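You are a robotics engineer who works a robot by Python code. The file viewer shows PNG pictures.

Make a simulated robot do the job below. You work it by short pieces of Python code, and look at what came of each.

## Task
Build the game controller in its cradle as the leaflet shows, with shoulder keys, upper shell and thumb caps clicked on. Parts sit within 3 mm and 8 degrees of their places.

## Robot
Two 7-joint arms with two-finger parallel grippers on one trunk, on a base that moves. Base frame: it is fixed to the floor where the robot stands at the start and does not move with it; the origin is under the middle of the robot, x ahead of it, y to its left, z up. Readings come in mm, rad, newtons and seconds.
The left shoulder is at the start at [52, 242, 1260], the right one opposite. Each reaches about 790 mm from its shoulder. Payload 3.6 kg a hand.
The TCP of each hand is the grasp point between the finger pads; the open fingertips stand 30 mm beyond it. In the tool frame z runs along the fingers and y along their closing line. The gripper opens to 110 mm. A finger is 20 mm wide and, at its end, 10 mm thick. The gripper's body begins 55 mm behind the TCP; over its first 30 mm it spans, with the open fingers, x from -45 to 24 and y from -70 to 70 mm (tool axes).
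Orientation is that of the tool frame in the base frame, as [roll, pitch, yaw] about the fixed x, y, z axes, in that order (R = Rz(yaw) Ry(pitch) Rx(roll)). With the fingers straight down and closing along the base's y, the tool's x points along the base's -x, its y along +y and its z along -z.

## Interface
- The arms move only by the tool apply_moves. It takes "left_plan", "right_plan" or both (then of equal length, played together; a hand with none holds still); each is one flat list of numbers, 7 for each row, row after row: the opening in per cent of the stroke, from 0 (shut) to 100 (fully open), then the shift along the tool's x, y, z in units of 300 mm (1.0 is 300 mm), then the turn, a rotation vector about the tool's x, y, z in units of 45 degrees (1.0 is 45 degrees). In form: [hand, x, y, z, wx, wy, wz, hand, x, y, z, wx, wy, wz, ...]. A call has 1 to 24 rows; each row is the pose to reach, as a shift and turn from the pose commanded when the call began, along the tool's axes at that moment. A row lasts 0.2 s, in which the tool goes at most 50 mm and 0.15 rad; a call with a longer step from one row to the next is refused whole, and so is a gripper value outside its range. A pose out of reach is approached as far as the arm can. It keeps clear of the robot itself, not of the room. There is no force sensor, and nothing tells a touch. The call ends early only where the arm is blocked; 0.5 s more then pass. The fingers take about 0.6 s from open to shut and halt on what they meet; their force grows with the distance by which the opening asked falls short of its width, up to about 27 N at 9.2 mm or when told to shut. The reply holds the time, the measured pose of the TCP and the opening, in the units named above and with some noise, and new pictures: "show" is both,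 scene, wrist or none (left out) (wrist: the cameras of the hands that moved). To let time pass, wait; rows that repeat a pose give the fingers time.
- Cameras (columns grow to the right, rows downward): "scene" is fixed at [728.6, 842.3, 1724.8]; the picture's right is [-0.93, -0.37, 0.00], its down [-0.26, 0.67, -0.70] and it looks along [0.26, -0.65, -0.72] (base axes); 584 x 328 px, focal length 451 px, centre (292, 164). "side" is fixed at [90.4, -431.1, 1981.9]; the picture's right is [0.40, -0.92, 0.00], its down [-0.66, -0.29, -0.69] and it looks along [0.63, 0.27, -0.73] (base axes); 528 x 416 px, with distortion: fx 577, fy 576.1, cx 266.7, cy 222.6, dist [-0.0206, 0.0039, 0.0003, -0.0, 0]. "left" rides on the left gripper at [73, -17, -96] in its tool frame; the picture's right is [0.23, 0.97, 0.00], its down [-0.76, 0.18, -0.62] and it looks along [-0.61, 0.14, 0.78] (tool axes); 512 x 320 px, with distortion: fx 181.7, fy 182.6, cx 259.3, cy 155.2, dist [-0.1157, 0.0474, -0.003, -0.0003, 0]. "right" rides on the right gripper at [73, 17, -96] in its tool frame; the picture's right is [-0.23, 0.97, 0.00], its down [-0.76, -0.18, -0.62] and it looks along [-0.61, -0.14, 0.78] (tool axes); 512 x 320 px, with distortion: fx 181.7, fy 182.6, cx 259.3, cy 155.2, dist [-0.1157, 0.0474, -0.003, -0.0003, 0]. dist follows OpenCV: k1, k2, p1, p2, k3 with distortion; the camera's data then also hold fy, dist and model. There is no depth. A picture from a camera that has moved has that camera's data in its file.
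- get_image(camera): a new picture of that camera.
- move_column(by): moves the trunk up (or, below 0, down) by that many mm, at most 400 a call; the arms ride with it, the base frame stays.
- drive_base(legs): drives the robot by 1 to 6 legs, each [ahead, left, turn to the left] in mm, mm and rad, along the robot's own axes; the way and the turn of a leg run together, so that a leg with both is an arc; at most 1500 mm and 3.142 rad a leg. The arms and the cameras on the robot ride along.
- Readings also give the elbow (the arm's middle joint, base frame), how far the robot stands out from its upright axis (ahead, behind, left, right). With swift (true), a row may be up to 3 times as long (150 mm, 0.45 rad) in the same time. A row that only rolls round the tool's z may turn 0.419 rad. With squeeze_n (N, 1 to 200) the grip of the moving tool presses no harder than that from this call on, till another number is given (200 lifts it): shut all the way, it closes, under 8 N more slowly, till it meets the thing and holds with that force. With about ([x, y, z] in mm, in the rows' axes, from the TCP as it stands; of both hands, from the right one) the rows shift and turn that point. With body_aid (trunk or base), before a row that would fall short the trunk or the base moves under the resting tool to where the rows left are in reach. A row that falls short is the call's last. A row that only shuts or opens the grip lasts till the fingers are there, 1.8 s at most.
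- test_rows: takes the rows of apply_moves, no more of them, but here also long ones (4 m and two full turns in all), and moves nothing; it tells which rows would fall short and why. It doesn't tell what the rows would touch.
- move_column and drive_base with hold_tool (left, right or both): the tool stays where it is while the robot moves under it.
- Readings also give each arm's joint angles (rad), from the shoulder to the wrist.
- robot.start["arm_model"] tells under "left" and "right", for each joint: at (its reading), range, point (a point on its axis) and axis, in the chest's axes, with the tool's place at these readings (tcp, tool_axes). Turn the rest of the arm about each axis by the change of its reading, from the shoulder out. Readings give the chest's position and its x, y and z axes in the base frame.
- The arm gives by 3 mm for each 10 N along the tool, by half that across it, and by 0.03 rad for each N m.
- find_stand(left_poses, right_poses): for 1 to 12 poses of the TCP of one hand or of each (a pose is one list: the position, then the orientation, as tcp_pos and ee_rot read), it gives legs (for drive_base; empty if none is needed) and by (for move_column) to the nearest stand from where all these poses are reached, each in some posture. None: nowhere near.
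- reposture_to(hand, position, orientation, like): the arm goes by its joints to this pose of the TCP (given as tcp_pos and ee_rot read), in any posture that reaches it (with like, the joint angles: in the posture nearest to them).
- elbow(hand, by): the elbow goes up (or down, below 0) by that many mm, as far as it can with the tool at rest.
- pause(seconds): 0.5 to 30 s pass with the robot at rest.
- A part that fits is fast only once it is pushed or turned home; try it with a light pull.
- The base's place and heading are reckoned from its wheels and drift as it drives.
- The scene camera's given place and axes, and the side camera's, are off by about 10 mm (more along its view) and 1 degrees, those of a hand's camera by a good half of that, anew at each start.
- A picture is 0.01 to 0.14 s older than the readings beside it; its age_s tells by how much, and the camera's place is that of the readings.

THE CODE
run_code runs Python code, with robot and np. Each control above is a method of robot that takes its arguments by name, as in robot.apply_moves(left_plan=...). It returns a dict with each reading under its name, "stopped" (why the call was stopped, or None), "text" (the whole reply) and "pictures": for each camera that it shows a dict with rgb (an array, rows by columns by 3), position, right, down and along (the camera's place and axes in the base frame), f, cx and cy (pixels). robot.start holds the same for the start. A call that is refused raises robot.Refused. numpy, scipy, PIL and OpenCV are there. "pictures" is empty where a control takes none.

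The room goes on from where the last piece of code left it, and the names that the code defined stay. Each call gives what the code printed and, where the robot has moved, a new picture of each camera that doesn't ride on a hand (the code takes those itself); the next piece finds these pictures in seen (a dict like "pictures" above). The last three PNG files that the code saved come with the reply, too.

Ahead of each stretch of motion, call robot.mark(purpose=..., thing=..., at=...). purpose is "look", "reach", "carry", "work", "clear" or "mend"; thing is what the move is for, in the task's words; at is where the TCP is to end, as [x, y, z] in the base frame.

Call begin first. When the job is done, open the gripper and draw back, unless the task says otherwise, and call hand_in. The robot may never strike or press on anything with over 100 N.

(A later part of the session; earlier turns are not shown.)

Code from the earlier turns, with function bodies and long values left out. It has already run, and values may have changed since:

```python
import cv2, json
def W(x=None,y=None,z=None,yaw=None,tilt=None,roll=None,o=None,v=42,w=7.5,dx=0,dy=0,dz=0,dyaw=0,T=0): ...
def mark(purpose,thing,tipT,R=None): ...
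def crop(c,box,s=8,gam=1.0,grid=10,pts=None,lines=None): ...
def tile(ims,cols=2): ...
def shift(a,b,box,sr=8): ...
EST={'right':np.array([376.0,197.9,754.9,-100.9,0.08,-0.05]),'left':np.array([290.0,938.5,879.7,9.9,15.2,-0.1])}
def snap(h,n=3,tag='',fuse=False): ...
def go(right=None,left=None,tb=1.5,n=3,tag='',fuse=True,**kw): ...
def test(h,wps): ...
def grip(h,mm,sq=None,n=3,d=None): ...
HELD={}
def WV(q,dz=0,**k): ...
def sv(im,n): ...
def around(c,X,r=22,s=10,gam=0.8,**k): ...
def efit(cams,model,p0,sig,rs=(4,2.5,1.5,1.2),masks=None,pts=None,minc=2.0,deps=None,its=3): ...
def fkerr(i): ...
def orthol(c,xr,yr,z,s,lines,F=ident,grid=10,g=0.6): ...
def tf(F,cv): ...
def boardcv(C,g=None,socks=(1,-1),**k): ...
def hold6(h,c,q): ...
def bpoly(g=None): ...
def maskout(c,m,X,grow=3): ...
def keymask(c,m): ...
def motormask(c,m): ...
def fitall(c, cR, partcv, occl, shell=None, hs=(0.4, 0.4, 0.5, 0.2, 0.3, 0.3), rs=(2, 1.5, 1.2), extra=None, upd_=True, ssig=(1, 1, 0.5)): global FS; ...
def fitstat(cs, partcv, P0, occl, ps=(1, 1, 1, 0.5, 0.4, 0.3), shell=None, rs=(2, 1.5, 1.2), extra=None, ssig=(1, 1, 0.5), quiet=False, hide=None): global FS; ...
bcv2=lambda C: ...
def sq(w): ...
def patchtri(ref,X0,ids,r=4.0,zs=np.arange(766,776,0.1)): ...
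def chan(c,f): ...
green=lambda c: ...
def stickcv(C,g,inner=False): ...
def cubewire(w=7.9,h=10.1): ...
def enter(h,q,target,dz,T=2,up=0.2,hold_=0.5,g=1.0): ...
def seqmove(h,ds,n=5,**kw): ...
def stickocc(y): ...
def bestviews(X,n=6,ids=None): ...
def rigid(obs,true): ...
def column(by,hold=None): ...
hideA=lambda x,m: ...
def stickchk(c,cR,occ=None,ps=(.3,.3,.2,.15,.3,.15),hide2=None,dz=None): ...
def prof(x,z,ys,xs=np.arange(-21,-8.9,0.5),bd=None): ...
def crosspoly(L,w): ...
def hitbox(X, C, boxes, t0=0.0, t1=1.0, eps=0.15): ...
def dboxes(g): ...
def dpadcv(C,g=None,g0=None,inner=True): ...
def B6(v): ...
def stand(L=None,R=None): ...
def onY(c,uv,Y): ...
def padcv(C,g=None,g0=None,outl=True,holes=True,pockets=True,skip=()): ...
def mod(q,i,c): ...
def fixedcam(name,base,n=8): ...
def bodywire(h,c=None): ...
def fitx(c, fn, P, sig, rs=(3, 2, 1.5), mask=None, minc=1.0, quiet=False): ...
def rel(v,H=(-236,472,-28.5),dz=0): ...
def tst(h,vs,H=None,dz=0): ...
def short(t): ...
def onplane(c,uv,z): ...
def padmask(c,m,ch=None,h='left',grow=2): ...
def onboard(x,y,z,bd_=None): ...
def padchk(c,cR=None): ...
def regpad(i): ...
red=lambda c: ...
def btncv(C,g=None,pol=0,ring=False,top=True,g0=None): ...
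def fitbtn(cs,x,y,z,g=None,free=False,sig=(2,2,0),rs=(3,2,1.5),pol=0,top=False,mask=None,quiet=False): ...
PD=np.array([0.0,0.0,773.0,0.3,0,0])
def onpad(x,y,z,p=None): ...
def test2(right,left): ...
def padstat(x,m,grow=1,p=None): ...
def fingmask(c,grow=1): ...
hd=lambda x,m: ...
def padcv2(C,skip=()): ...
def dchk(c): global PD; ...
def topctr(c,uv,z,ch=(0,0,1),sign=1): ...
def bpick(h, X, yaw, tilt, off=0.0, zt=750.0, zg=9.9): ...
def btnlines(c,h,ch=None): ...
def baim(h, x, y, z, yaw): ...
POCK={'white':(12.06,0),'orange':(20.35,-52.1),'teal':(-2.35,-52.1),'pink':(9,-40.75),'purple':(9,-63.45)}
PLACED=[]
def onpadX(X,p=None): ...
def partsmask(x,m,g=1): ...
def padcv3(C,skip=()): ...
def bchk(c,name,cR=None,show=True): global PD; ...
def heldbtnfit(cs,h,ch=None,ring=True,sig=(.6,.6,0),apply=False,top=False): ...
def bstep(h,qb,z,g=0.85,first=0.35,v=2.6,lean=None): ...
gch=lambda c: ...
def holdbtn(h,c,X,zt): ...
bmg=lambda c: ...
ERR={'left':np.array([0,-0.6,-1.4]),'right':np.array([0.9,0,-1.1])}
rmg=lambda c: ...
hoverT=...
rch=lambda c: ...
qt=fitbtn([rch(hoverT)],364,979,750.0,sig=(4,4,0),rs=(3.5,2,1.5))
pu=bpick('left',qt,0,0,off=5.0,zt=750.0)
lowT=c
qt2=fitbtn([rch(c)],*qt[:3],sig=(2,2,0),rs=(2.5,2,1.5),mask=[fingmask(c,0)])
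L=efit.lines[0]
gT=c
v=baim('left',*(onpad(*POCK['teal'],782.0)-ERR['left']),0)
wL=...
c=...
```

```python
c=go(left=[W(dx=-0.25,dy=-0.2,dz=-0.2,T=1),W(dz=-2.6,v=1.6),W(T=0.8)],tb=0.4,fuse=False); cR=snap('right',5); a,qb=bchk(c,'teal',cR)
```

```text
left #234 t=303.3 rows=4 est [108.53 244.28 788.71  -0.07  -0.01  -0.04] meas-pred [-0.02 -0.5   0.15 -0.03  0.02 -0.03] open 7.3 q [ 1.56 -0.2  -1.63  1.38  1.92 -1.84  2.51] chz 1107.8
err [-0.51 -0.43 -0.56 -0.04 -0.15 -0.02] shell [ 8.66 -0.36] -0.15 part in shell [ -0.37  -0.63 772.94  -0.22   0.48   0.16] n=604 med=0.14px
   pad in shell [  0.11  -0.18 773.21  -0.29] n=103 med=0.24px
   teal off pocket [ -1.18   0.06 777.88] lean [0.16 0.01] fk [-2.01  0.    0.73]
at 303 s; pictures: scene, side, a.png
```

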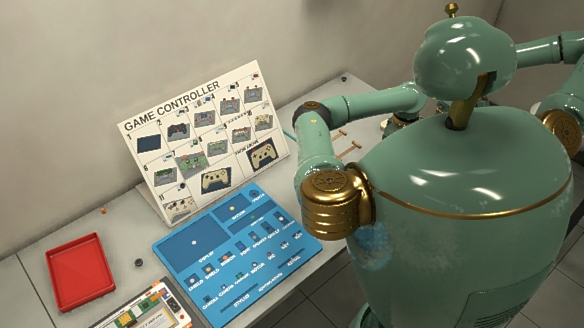

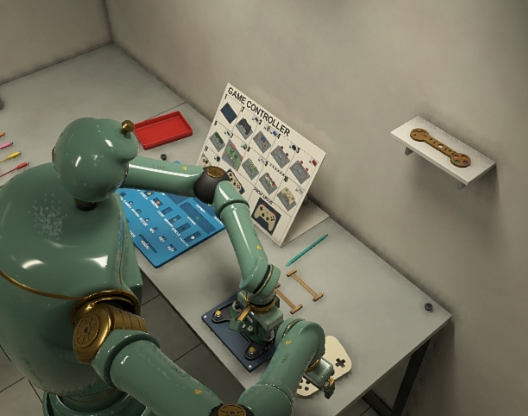

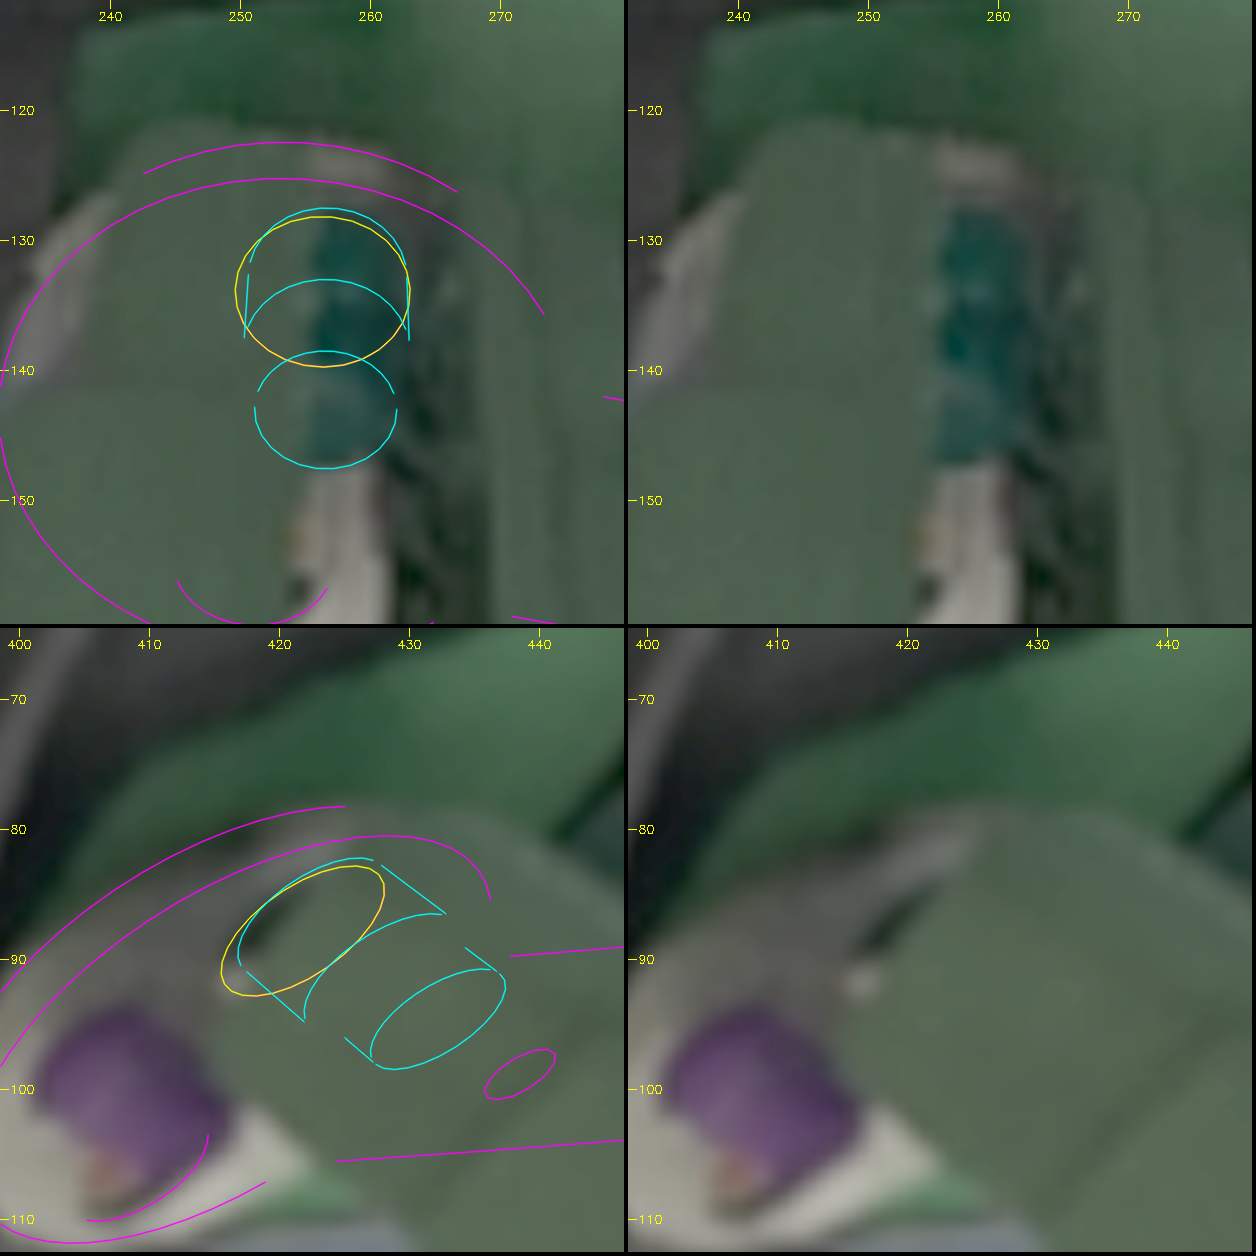

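```python
c=go(left=[W(dz=2.2,dx=0.1,T=1),W(dx=0.55,T=1),W(T=0.6)],tb=0.4,fuse=False); cR=snap('right',5); a,qb=bchk(c,'teal',cR)
```

```text
left #236 t=304.3 rows=3 est [109.18 244.28 790.91  -0.07  -0.01  -0.04] meas-pred [-0.38  0.27 -0.67 -0.04  0.06  0.03] open 7.3 q [ 1.56 -0.2  -1.63  1.38  1.93 -1.84  2.52] chz 1108.9
err [-1.01 -0.08 -1.73 -0.05 -0.19  0.13] shell [ 8.69 -0.37] -0.13 part in shell [ -0.3   -0.65 772.94  -0.22   0.65   0.15] n=594 med=0.14px
   pad in shell [  0.    -0.36 773.14  -0.62] n=102 med=0.17px
   teal off pocket [ -0.68   0.63 778.9 ] lean [ 0.21 -0.14] fk [-1.43 -0.66  0.88]
at 304 s; pictures: scene, side, a.png
```

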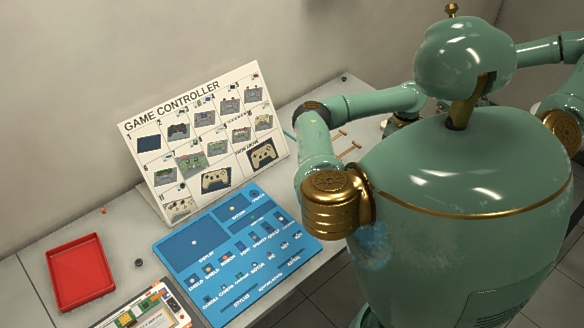

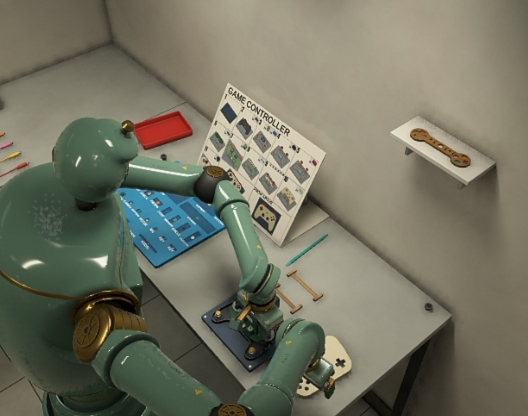

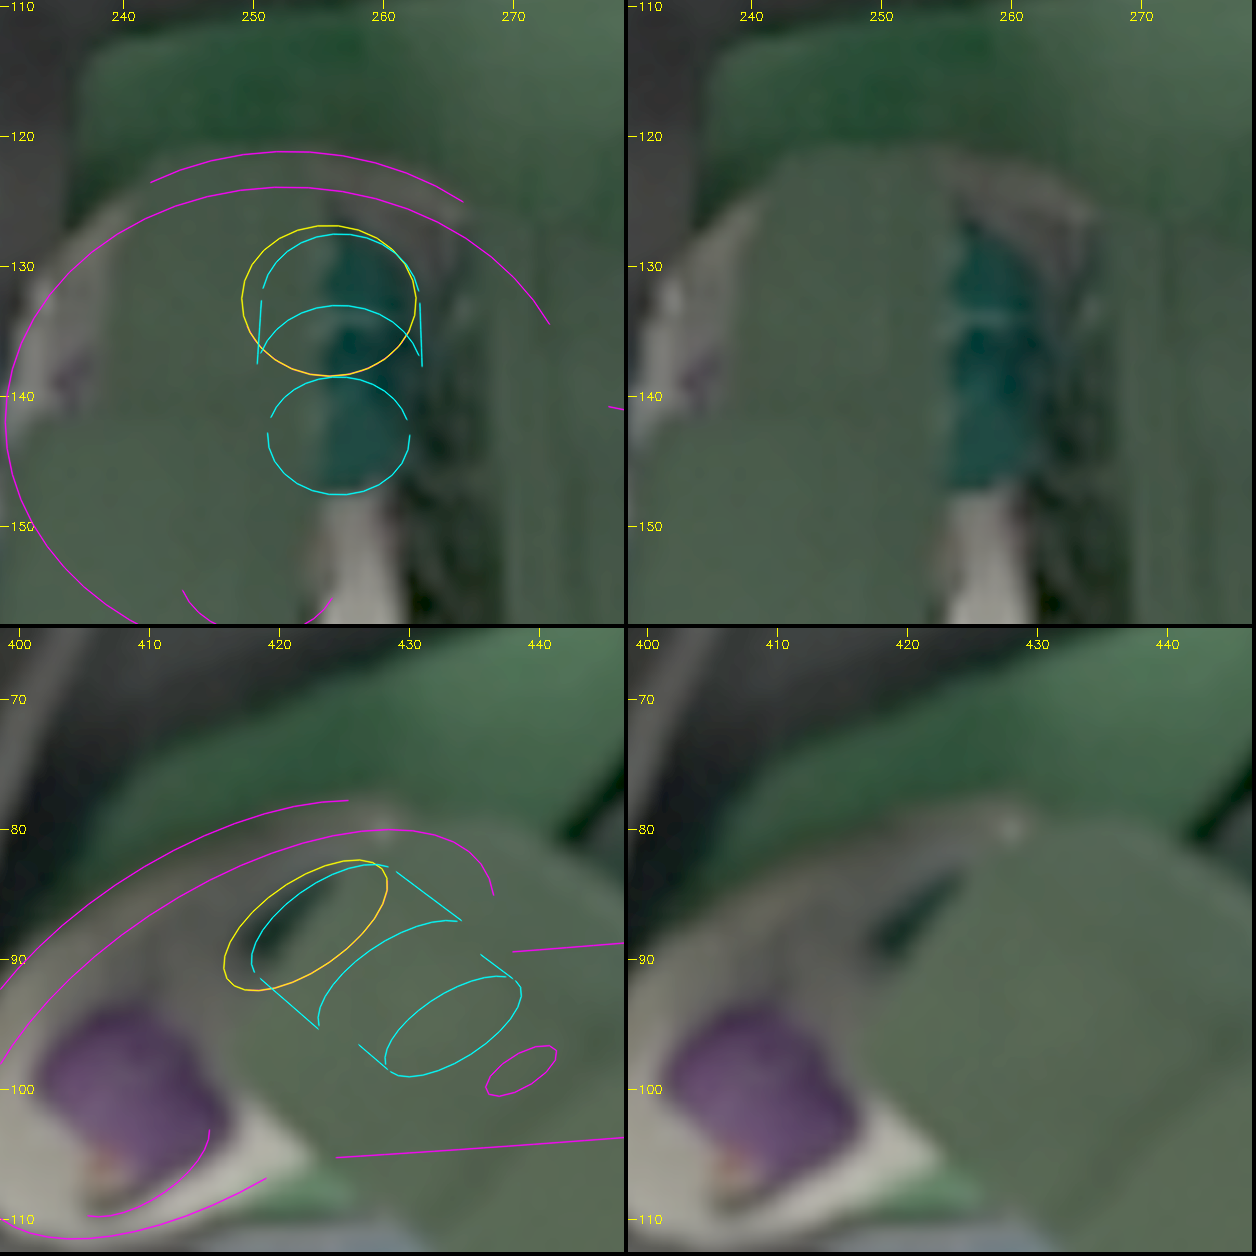

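```python
c=go(left=[W(dx=0.42,dy=-0.35,dz=-0.4,T=1),W(T=0.6)],tb=0.4,fuse=False); cR=snap('right',5); a,qb=bchk(c,'teal',cR,show=False)
```

```text
left #238 t=304.7 rows=2 est [109.6  243.93 790.51  -0.07  -0.01  -0.04] meas-pred [-1.1  -0.12 -0.61 -0.05  0.07  0.03] open 7.3 q [ 1.56 -0.2  -1.63  1.38  1.92 -1.84  2.51] chz 1108.9
err [-1.05 -0.03 -1.87 -0.09 -0.19  0.13] shell [ 8.71 -0.4 ] -0.18 part in shell [ -0.3   -0.65 772.94  -0.2    0.65   0.15] n=598 med=0.14px
   pad in shell [  0.01  -0.31 773.12  -0.62] n=101 med=0.15px
   teal off pocket [ -0.29   0.3  778.37] lean [ 0.2  -0.13] fk [-1.8  -0.49  0.54]
at 305 s; pictures: scene, side
```

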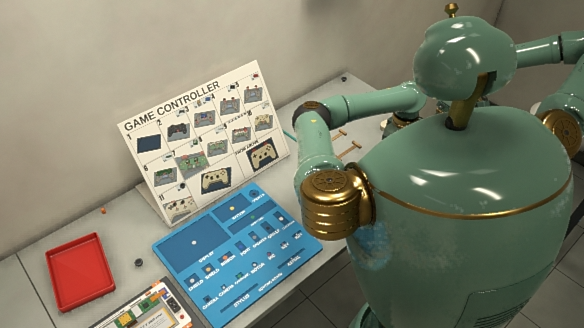

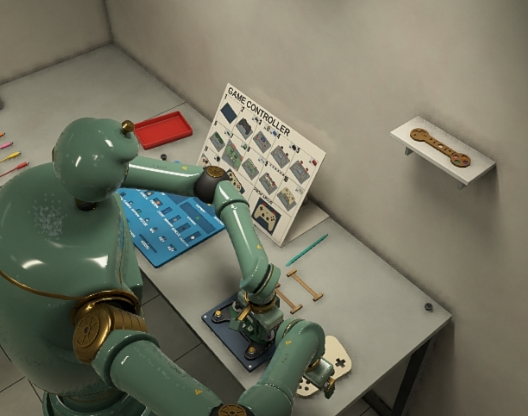

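```python
c=seqmove('left',[(0.15,-0.15,-1.0),(0.15,-0.15,-2.3)]); cR=snap('right',5); a,qb=bchk(c,'teal',cR)
```

```text
left #240 t=305.4 [109.75 243.78 788.21  -0.07  -0.01  -0.04] meas-pred [-0.95  0.63 -0.04 -0.02  0.01  0.01] open 7.3
err [-0.57 -0.03 -0.99 -0.09 -0.13  0.03] shell [ 8.73 -0.38] -0.18 part in shell [ -0.33  -0.61 772.94  -0.23   0.65   0.16] n=605 med=0.14px
   pad in shell [  0.    -0.26 773.15  -0.63] n=99 med=0.16px
   teal off pocket [  0.35   0.06 776.95] lean [ 0.15 -0.03] fk [-1.03 -0.98  1.71]
at 305 s; pictures: scene, side, a.png
```

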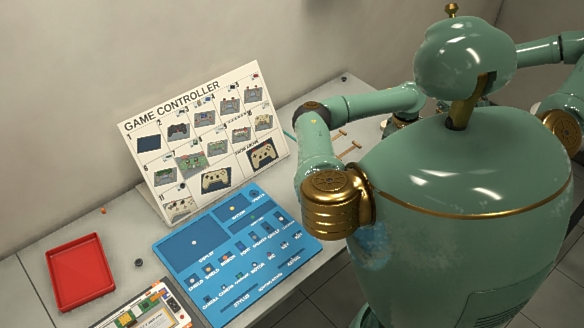

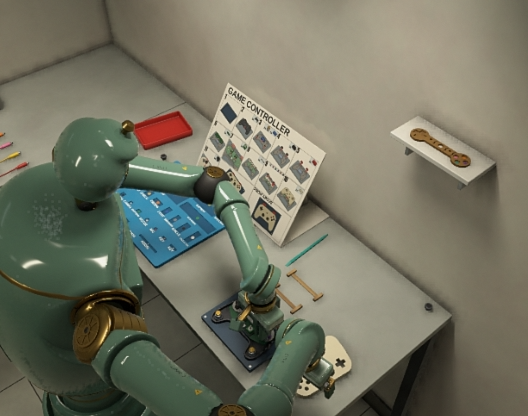

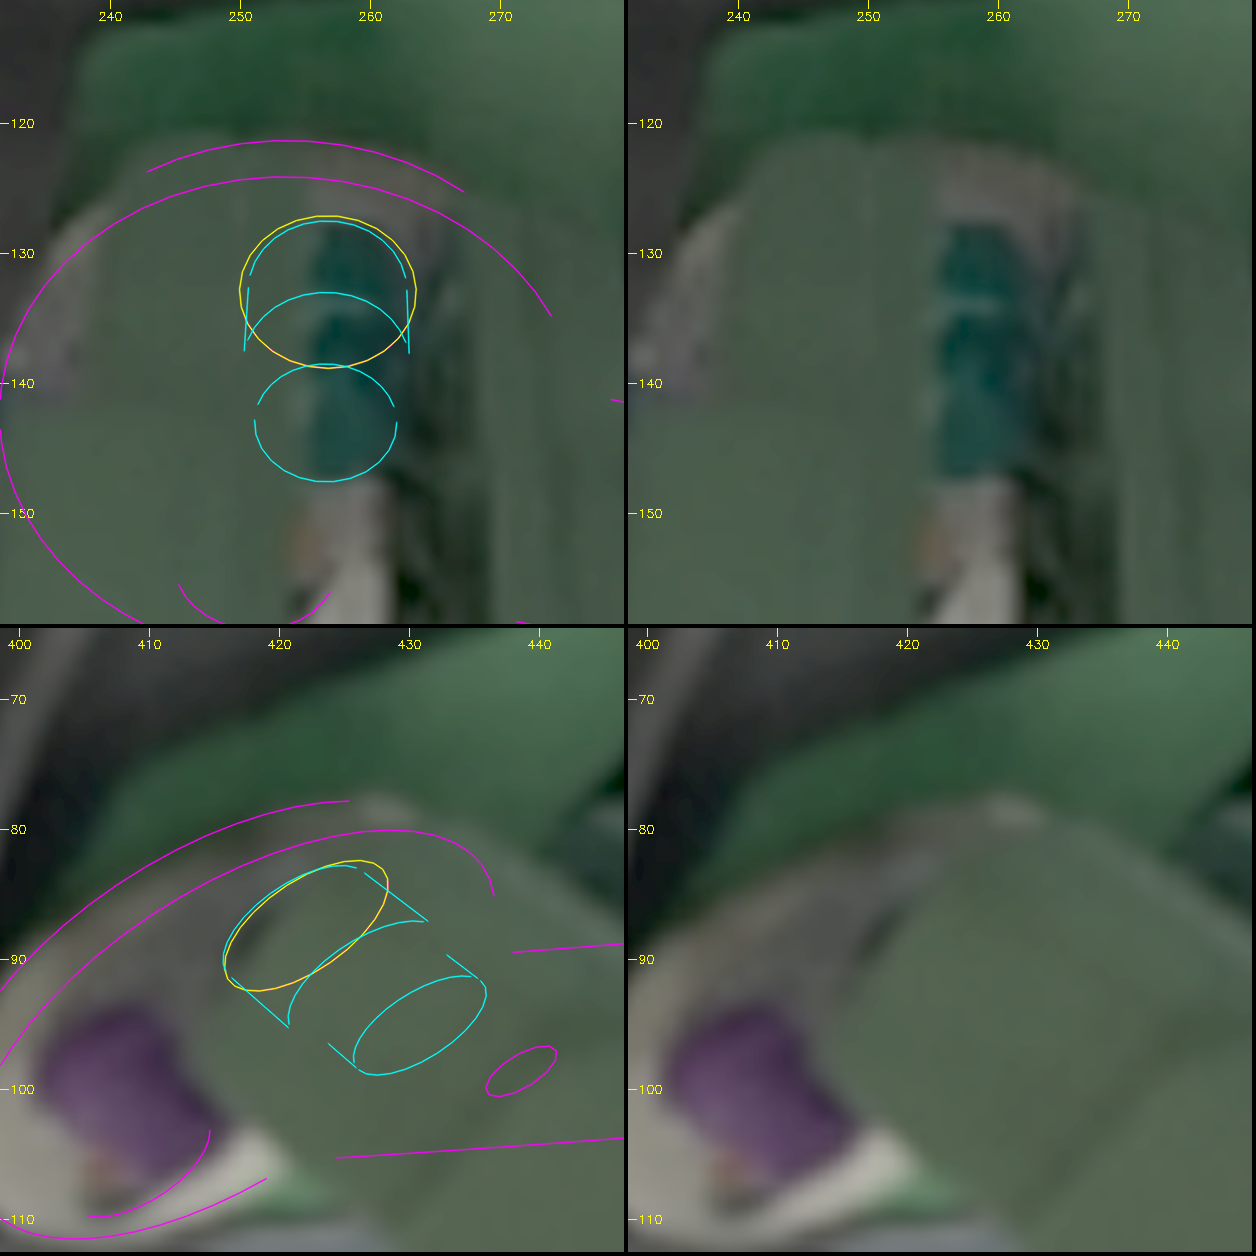

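```python
c=seqmove('left',[(-0.1,0,-1.0),(-0.1,0,-1.8)]); cR=snap('right',5); a,qb=bchk(c,'teal',cR)
```

```text
left #242 t=306.0 [109.65 243.78 786.41  -0.07  -0.01  -0.04] meas-pred [-0.56 -0.35  0.25 -0.04 -0.03 -0.03] open 7.3
err [-0.64  0.11 -1.05 -0.05 -0.17  0.03] shell [ 8.67 -0.38] -0.14 part in shell [ -0.33  -0.62 772.91  -0.19   0.69   0.12] n=590 med=0.14px
   pad in shell [ -0.06  -0.44 773.1   -0.52] n=99 med=0.15px
   teal off pocket [  0.16   0.39 775.09] lean [ 0.18 -0.04] fk [-1.71 -0.79  1.64]
at 306 s; pictures: scene, side, a.png
```

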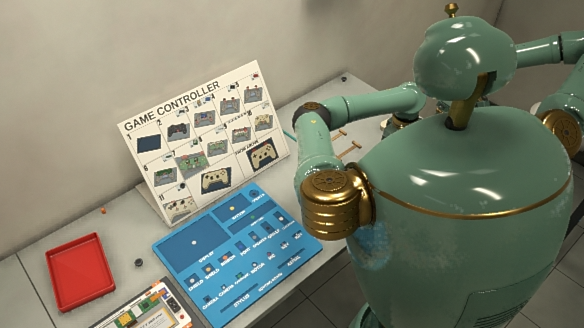

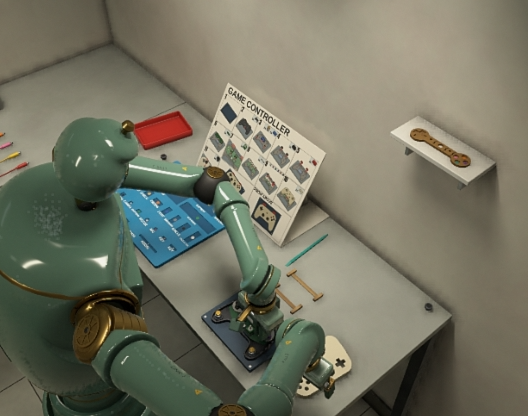

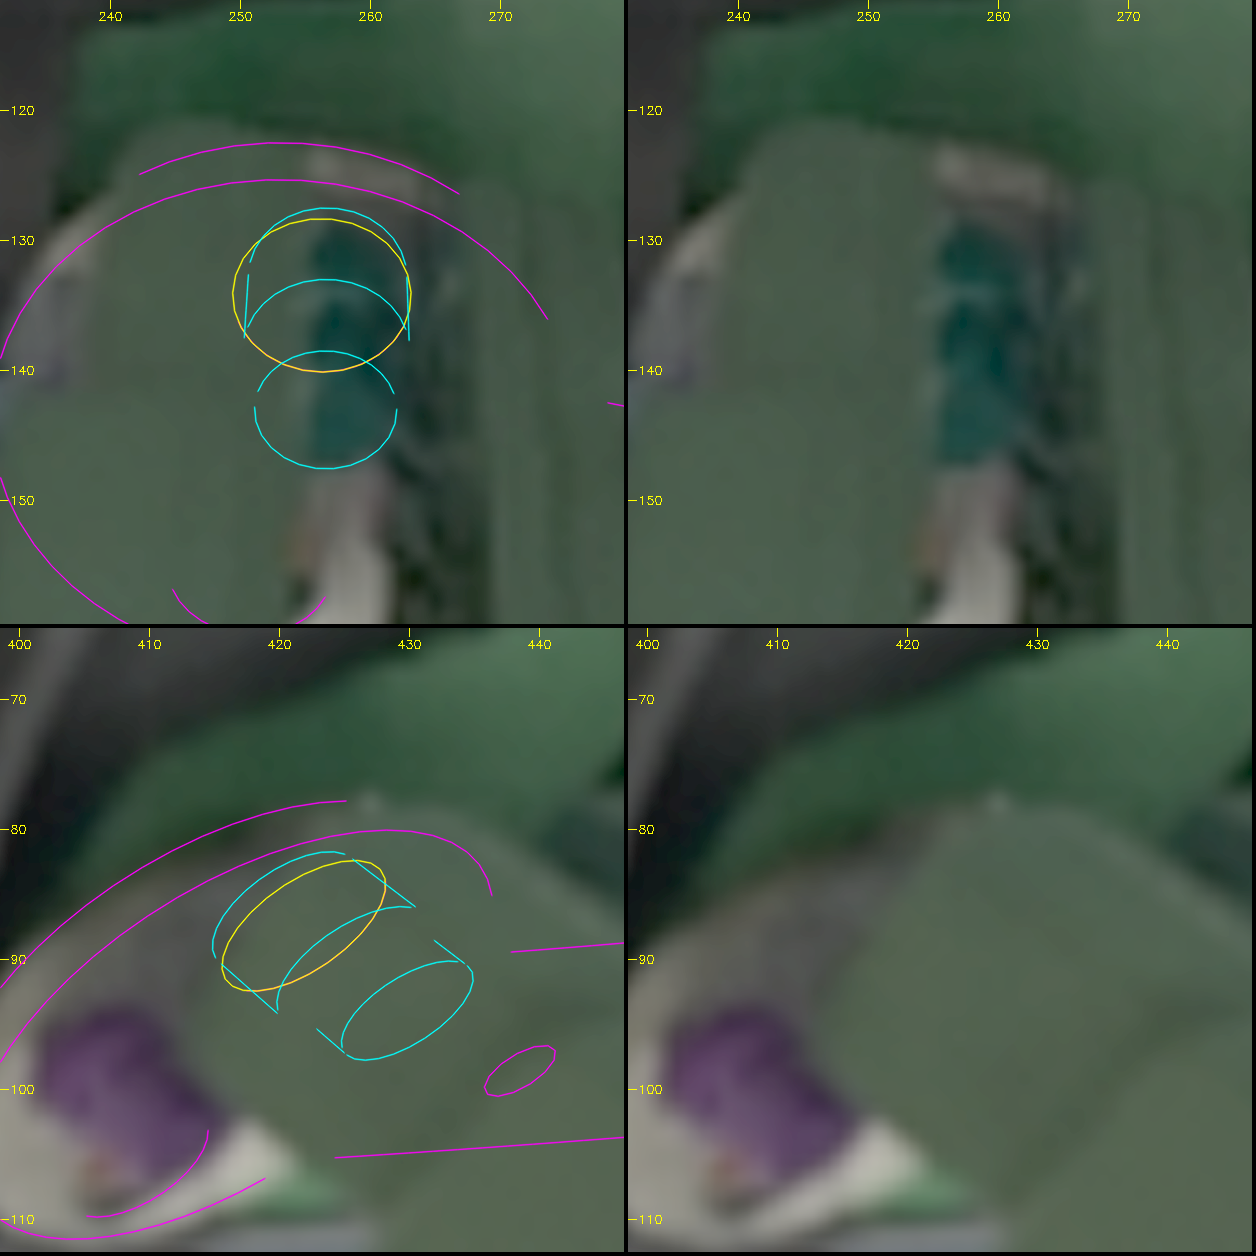

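```python
PLACED.append('teal'); seatT=c
hp=np.array([499,974,786,8,10,0.])
wL=[W(dz=10,dx=-0.8,v=7),W(dz=22,dx=2,dy=6,v=17),W(150,420,826,v=40),W(245,860,824,4,6,o=24,v=47),W(335,968,815,8,10,0,v=44),W(480,974,796,v=38),WV(hp,v=10)]
r1=test('left',wL+[W(507,974,760)])['text']; r2=test('left',[W(dz=20),W(141,244,800,0,10),W(dz=-15)])['text']
if 'every row' in r1 and 'every row' in r2:
    mark('clear','teal button',EST['left']+[0,0,28,0,0,0])
    c=grip('left',14); relT=c
    mark('reach','orange button',hp-[0,0,24,0,0,0])
    c=go(left=wL); hoverO=c
    cR=snap('right',5)
    sv(cv2.resize(c['rgb'],None,fx=2.5,fy=2.5,interpolation=cv2.INTER_CUBIC),'a.png')
    sv(tile([around(c,(500,974,757),24,13,.7),crop(cR,(380,20,512,140),6,.55)]),'b.png')
```

```text
left 24 every row is in reach
left 4 every row is in reach
left #244 t=306.7 grip -> 14.2 meas-pred [-0.59 -0.29  0.14 -0.05 -0.03 -0.02]
left #245 t=313.7 rows=28 est [498.87 974.24 787.26   7.86   9.84   0.01] meas-pred [-0.16  0.28  1.48 -0.16 -0.19  0.01] open 24.2 q [ 1.56  1.07 -1.56  0.57  2.09 -1.41  0.37] chz 1107.5
at 314 s; pictures: scene, side, a.png, b.png
```

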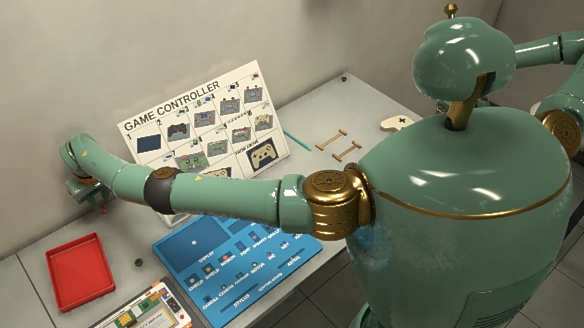

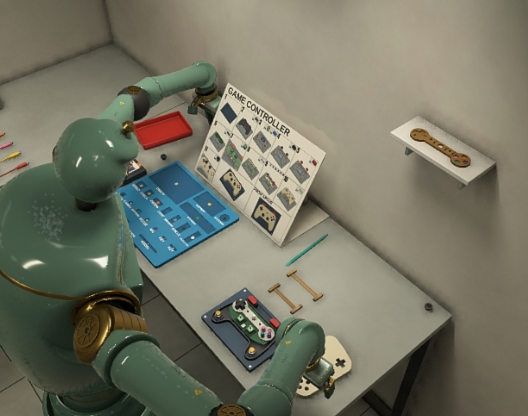

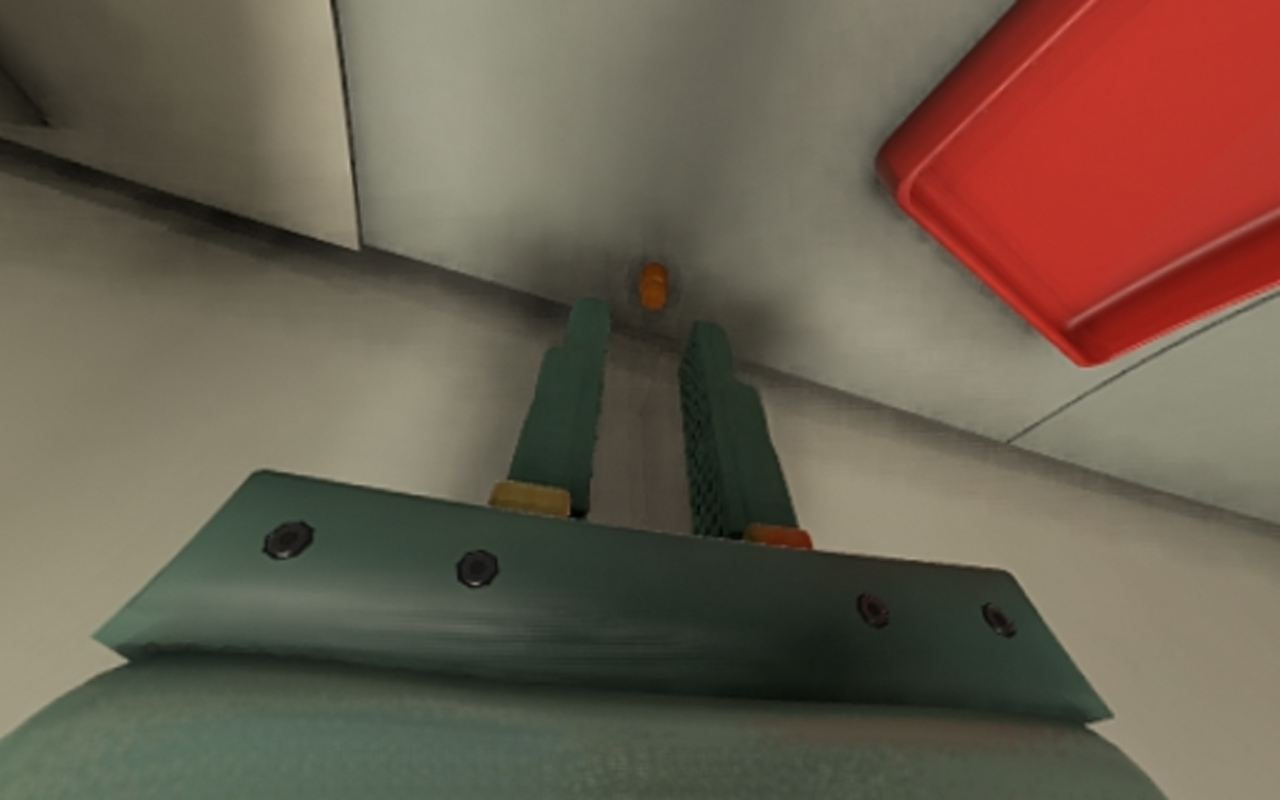

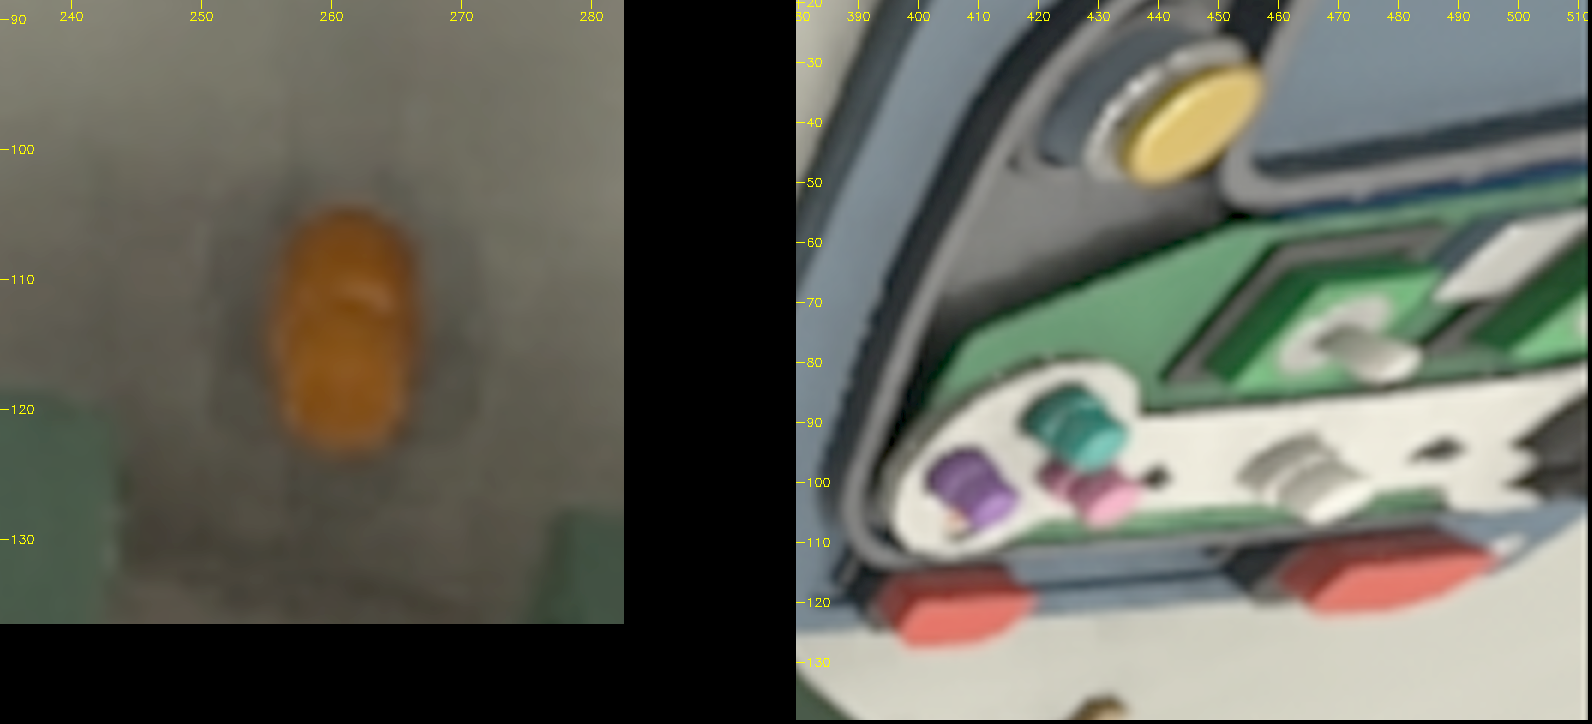

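```python
bch=lambda c:chan(c,lambda R,G,B:B*2)
c=hoverO; qo=fitbtn([bch(c)],500,974,750.0,sig=(4,4,0),rs=(3.5,2,1.5)); print(fkerr(c['id']))
sv(orthol(c,(480,600),(860,1100),750,6,[],grid=10,g=.5),'a.png')
for uv in((150,99),(200,114),(320,155),(400,176)): print(onplane(c,uv,750))
```

```text
btn [500.   975.58 750.     5.12   8.6    4.24  15.1 ] sd [0.16 0.12 0.   0.   0.   0.   0.  ] n=53 med=0.85px
[-1.8   0.54  3.61 -0.07 -0.2   0.07]
[527.4  874.88 750.  ]
[527.04 922.46 750.  ]
[ 531.65 1062.47  750.  ]
[ 524.08 1192.17  750.  ]
at 314 s; pictures: a.png
```

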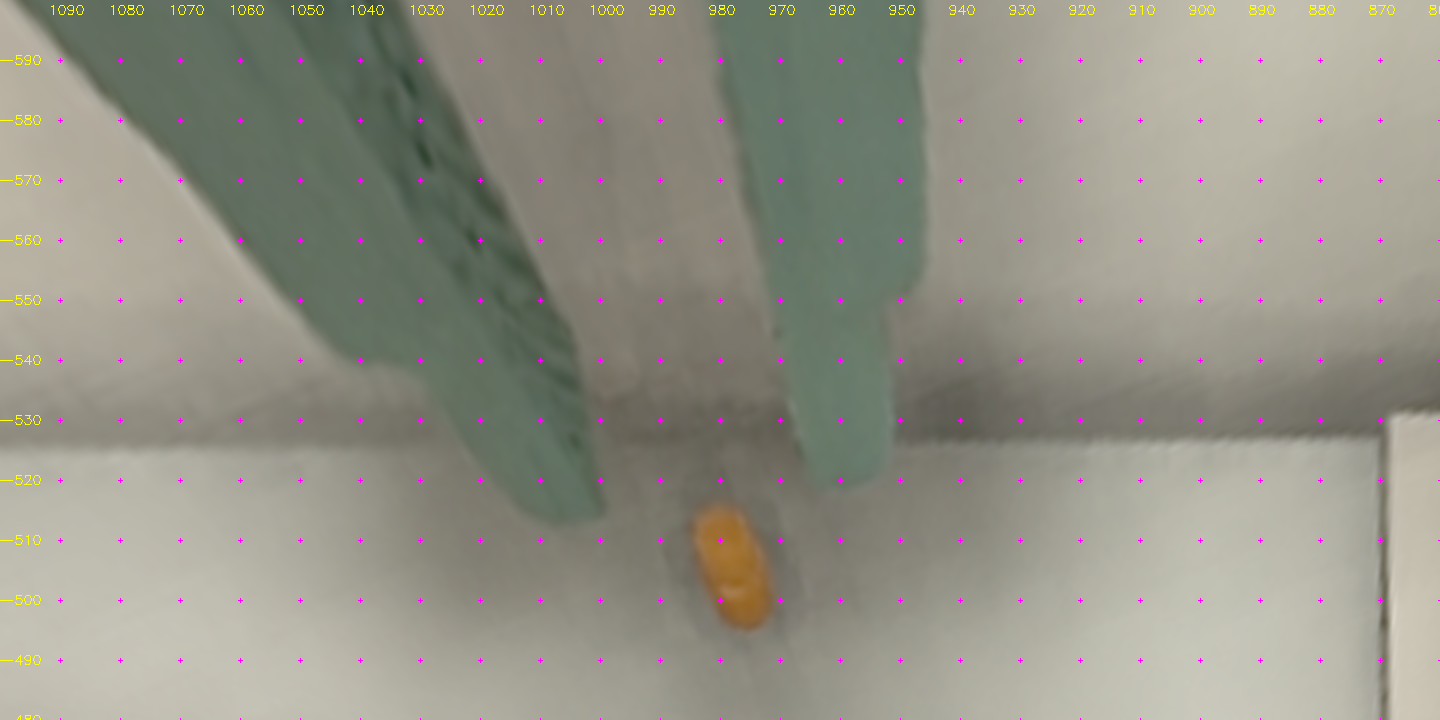

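```python
qo=fitbtn([chan(hoverO,lambda R,G,B:60+1.3*(R-B))],500,975.5,750.0,sig=(4,4,0),rs=(3,2,1.5))
pu=bpick('left',qo,4,15,off=-5.6,zt=750.0,zg=9.9); print(pu)
wl=[WV(pu,13,v=8),WV(pu,2,v=6),WV(pu,v=2.5),W(T=.7)]
r=test('left',wl+[W(dz=30),W(335,968,815),W(245,860,824),W(150,420,826),W(146,244,810,0,15),W(dz=-24)])['text']
if 'every row' in r:
    c=go(left=wl,tb=1); lowO=c
    qo2=fitbtn([chan(c,lambda R,G,B:60+1.3*(R-B))],*qo[:3],sig=(2,2,0),rs=(2.5,2,1.5),mask=[fingmask(c,0)]); L=efit.lines[0]
    print('in tool',c['R'].T@(qo2[:3]-c['p'])-[0,0,30],fkerr(c['id']))
    sv(around(c,qo2[:3]+[0,0,8],24,16,.7,lines=L),'a.png')
```

```text
btn [500.53 976.05 750.     5.12   8.6    4.24  15.1 ] sd [0.12 0.07 0.   0.   0.   0.   0.  ] n=60 med=0.30px
[506.74 977.14 761.4    4.    15.     0.  ]
left 24 left hand would fall short: row 13, 14, 15, 16, 17, 18, 19, 20, 21, 22 (row 13: joint 4 at its end (1 is at the shoulder); short by 9.0 mm and 0.0 rad; another posture of the arm reaches the last pose; with body_aid the robot looks for a place from which the rows are in reach)
at 314 s; pictures: scene, side
```

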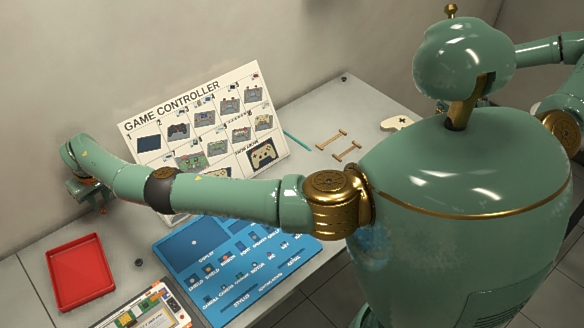

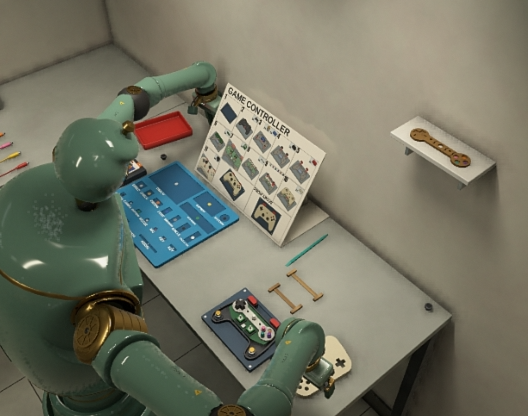

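```python
r=test('left',wl+[W(dz=30),W(345,968,812),W(285,870,820),W(275,620,822),W(190,360,824),W(146,244,815,0,15),W(dz=-29)])['text']
if 'every row' in r:
    c=go(left=wl,tb=1); lowO=c
    qo2=fitbtn([chan(c,lambda R,G,B:60+1.3*(R-B))],*qo[:3],sig=(2,2,0),rs=(2.5,2,1.5),mask=[fingmask(c,0)]); L=efit.lines[0]
    print('in tool',c['R'].T@(qo2[:3]-c['p'])-[0,0,30],fkerr(c['id']))
    sv(around(c,qo2[:3]+[0,0,8],24,16,.7,lines=L),'a.png')
```

```text
left 24 every row is in reach
left #247 t=315.6 rows=7 est [506.58 976.91 761.09   4.08  15.03   0.14] meas-pred [-0.33 -0.48 -0.65  0.17  0.06  0.29] open 24.2 q [ 1.47  1.1  -1.54  0.63  2.05 -1.21  0.25] chz 1107.5
btn [500.22 976.45 750.     5.12   8.6    4.24  15.1 ] sd [0.09 0.04 0.   0.   0.   0.   0.  ] n=60 med=0.15px
in tool [ 9.03 -0.03  9.06] [-1.14 -1.18  1.36  0.1   0.13  0.33]
at 316 s; pictures: scene, side, a.png
```

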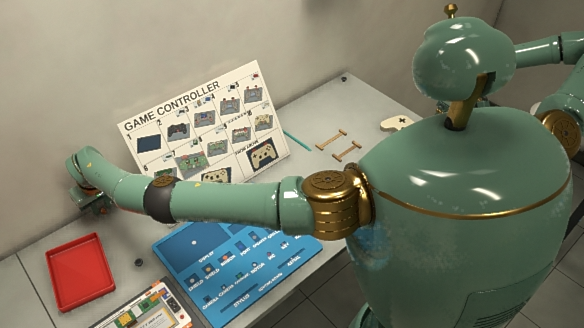

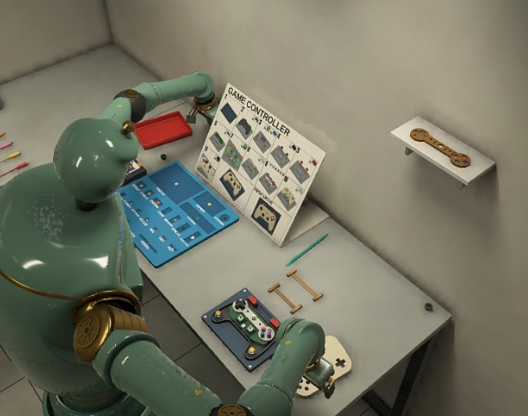

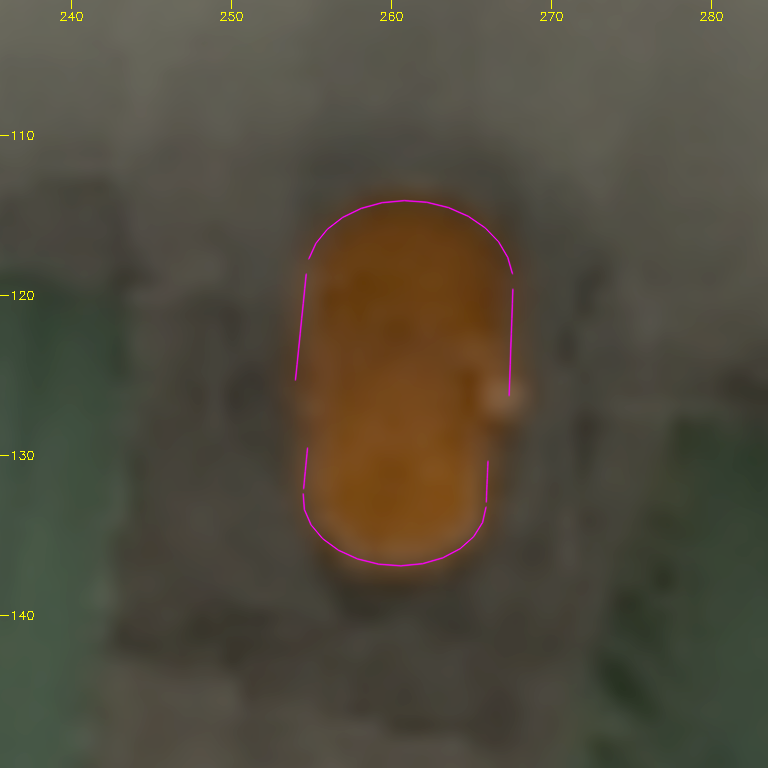

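```python
holdbtn('left',lowO,qo2,750.0)
c=grip('left',0); gO=c
och=lambda c:chan(c,lambda R,G,B:60+1.3*(R-B))
heldbtnfit(c,'left',ch=och,ring=False); heldbtnfit(c,'left',ch=bch,ring=False); 
sv(tile([crop(c,(242,106,280,144),22,.55,lines=btnlines(c,'left')),crop(c,(242,106,280,144),22,.55)]),'a.png')
```

```text
held [ 9.03 -0.35  9.06]
left #248 t=316.9 grip -> 7.4 meas-pred [-0.21 -0.54  0.21  0.08  0.24 -0.03]
   held shift [ 0.27 -0.09  0.  ] sd [0.08 0.1  0.  ] n=27 med=0.33px -> [ 9.3  -0.44  9.06]
   held shift [0.58 0.18 0.  ] sd [0.09 0.1  0.  ] n=23 med=0.29px -> [ 9.62 -0.17  9.06]
at 317 s; pictures: scene, side, a.png
```

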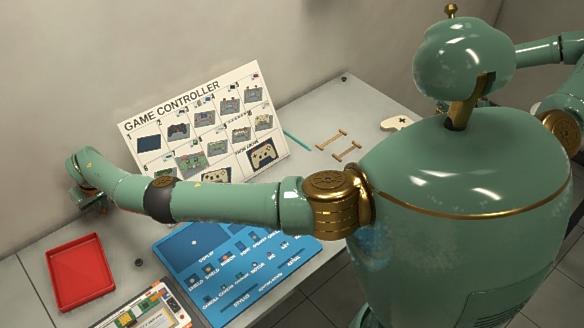

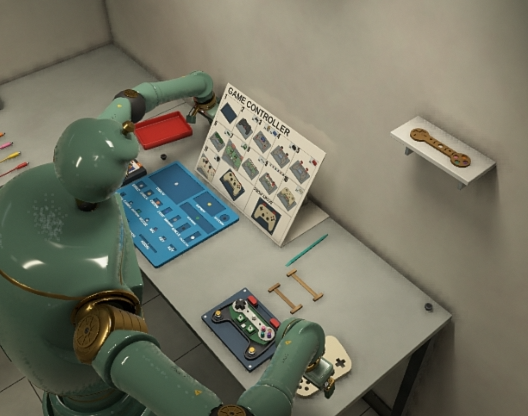

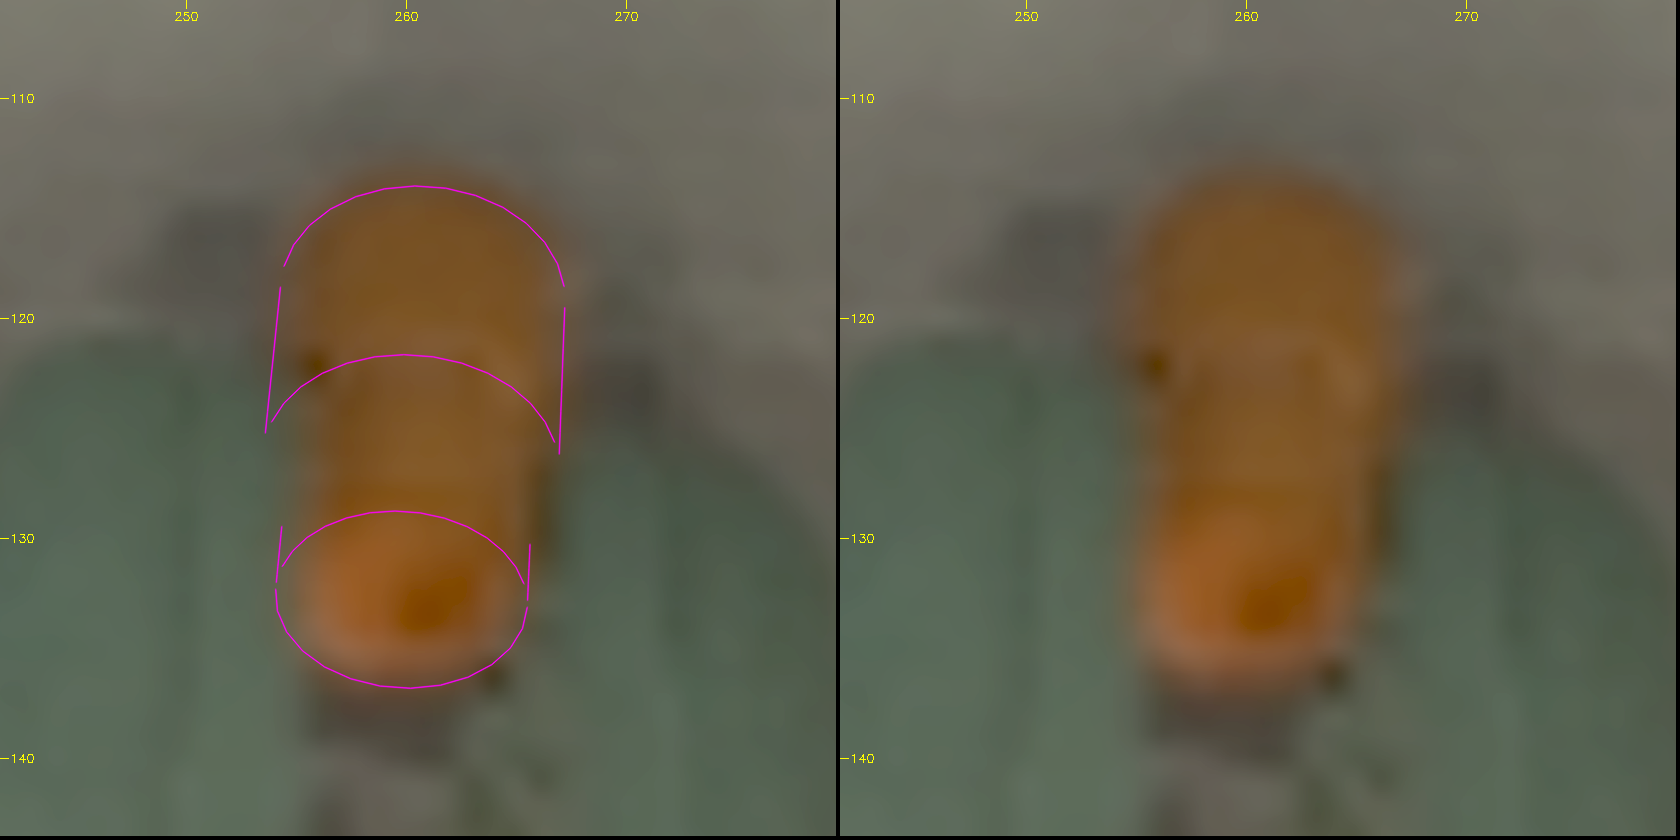

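```python
HELD['left']=(np.array([9.35,-0.35,39.1]),HELD['left'][1]); ERR['left']=np.array([-0.2,-0.2,-1.4]); PD[:4]=[-0.1,-0.2,773.1,-0.5]
v=baim('left',*(onpad(*POCK['orange'],782.0)-ERR['left']),0); print(v)
mark('carry','orange button',v-[0,0,6,0,0,0])
wL=[W(dz=12,dx=-3,v=8),W(dx=-34,dy=-2,dz=28,v=26),W(345,968,812,v=42),W(285,870,820,v=46),W(275,620,822,v=47),W(185,350,826,v[3],v=47),W(v[0]+4,v[1]+6,v[2]+26,*v[3:],v=38),WV(v,5,v=12),WV(v,v=3.5),W(T=.5)]
if 'every row' in test('left',wL)['text']:
    c=go(left=wL,tb=1.3); cR=snap('right',5)
    heldbtnfit(c,'left',ch=och,ring=False); a,qb=bchk(c,'orange',cR)
```

```text
[143.16 243.66 794.61   0.    15.03   0.14]
left 24 every row is in reach
left #249 t=324.2 rows=29 est [142.94 242.81 793.82   0.    15.21   0.05] meas-pred [-0.27 -1.02 -0.96  0.    0.22 -0.1 ] open 7.0 q [ 1.59 -0.23 -1.68  1.42  1.77 -1.95  2.65] chz 1106.2
   held shift [ 0.54 -0.14  0.  ] sd [0.08 0.08 0.  ] n=29 med=0.22px -> [ 9.89 -0.49  9.1 ]
err [ 0.05 -0.38 -0.94 -0.    0.07  0.03] shell [ 8.58 -0.49] -0.12 part in shell [ -0.26  -0.63 772.87  -0.36   0.56   0.14] n=585 med=0.13px
   pad in shell [  0.02  -0.22 773.12  -0.71] n=230 med=0.15px
   orange off pocket [  0.23  -0.84 781.63] lean [-0.25  0.06] fk [ 0.09 -1.16  0.22]
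at 324 s; pictures: scene, side, a.png
```

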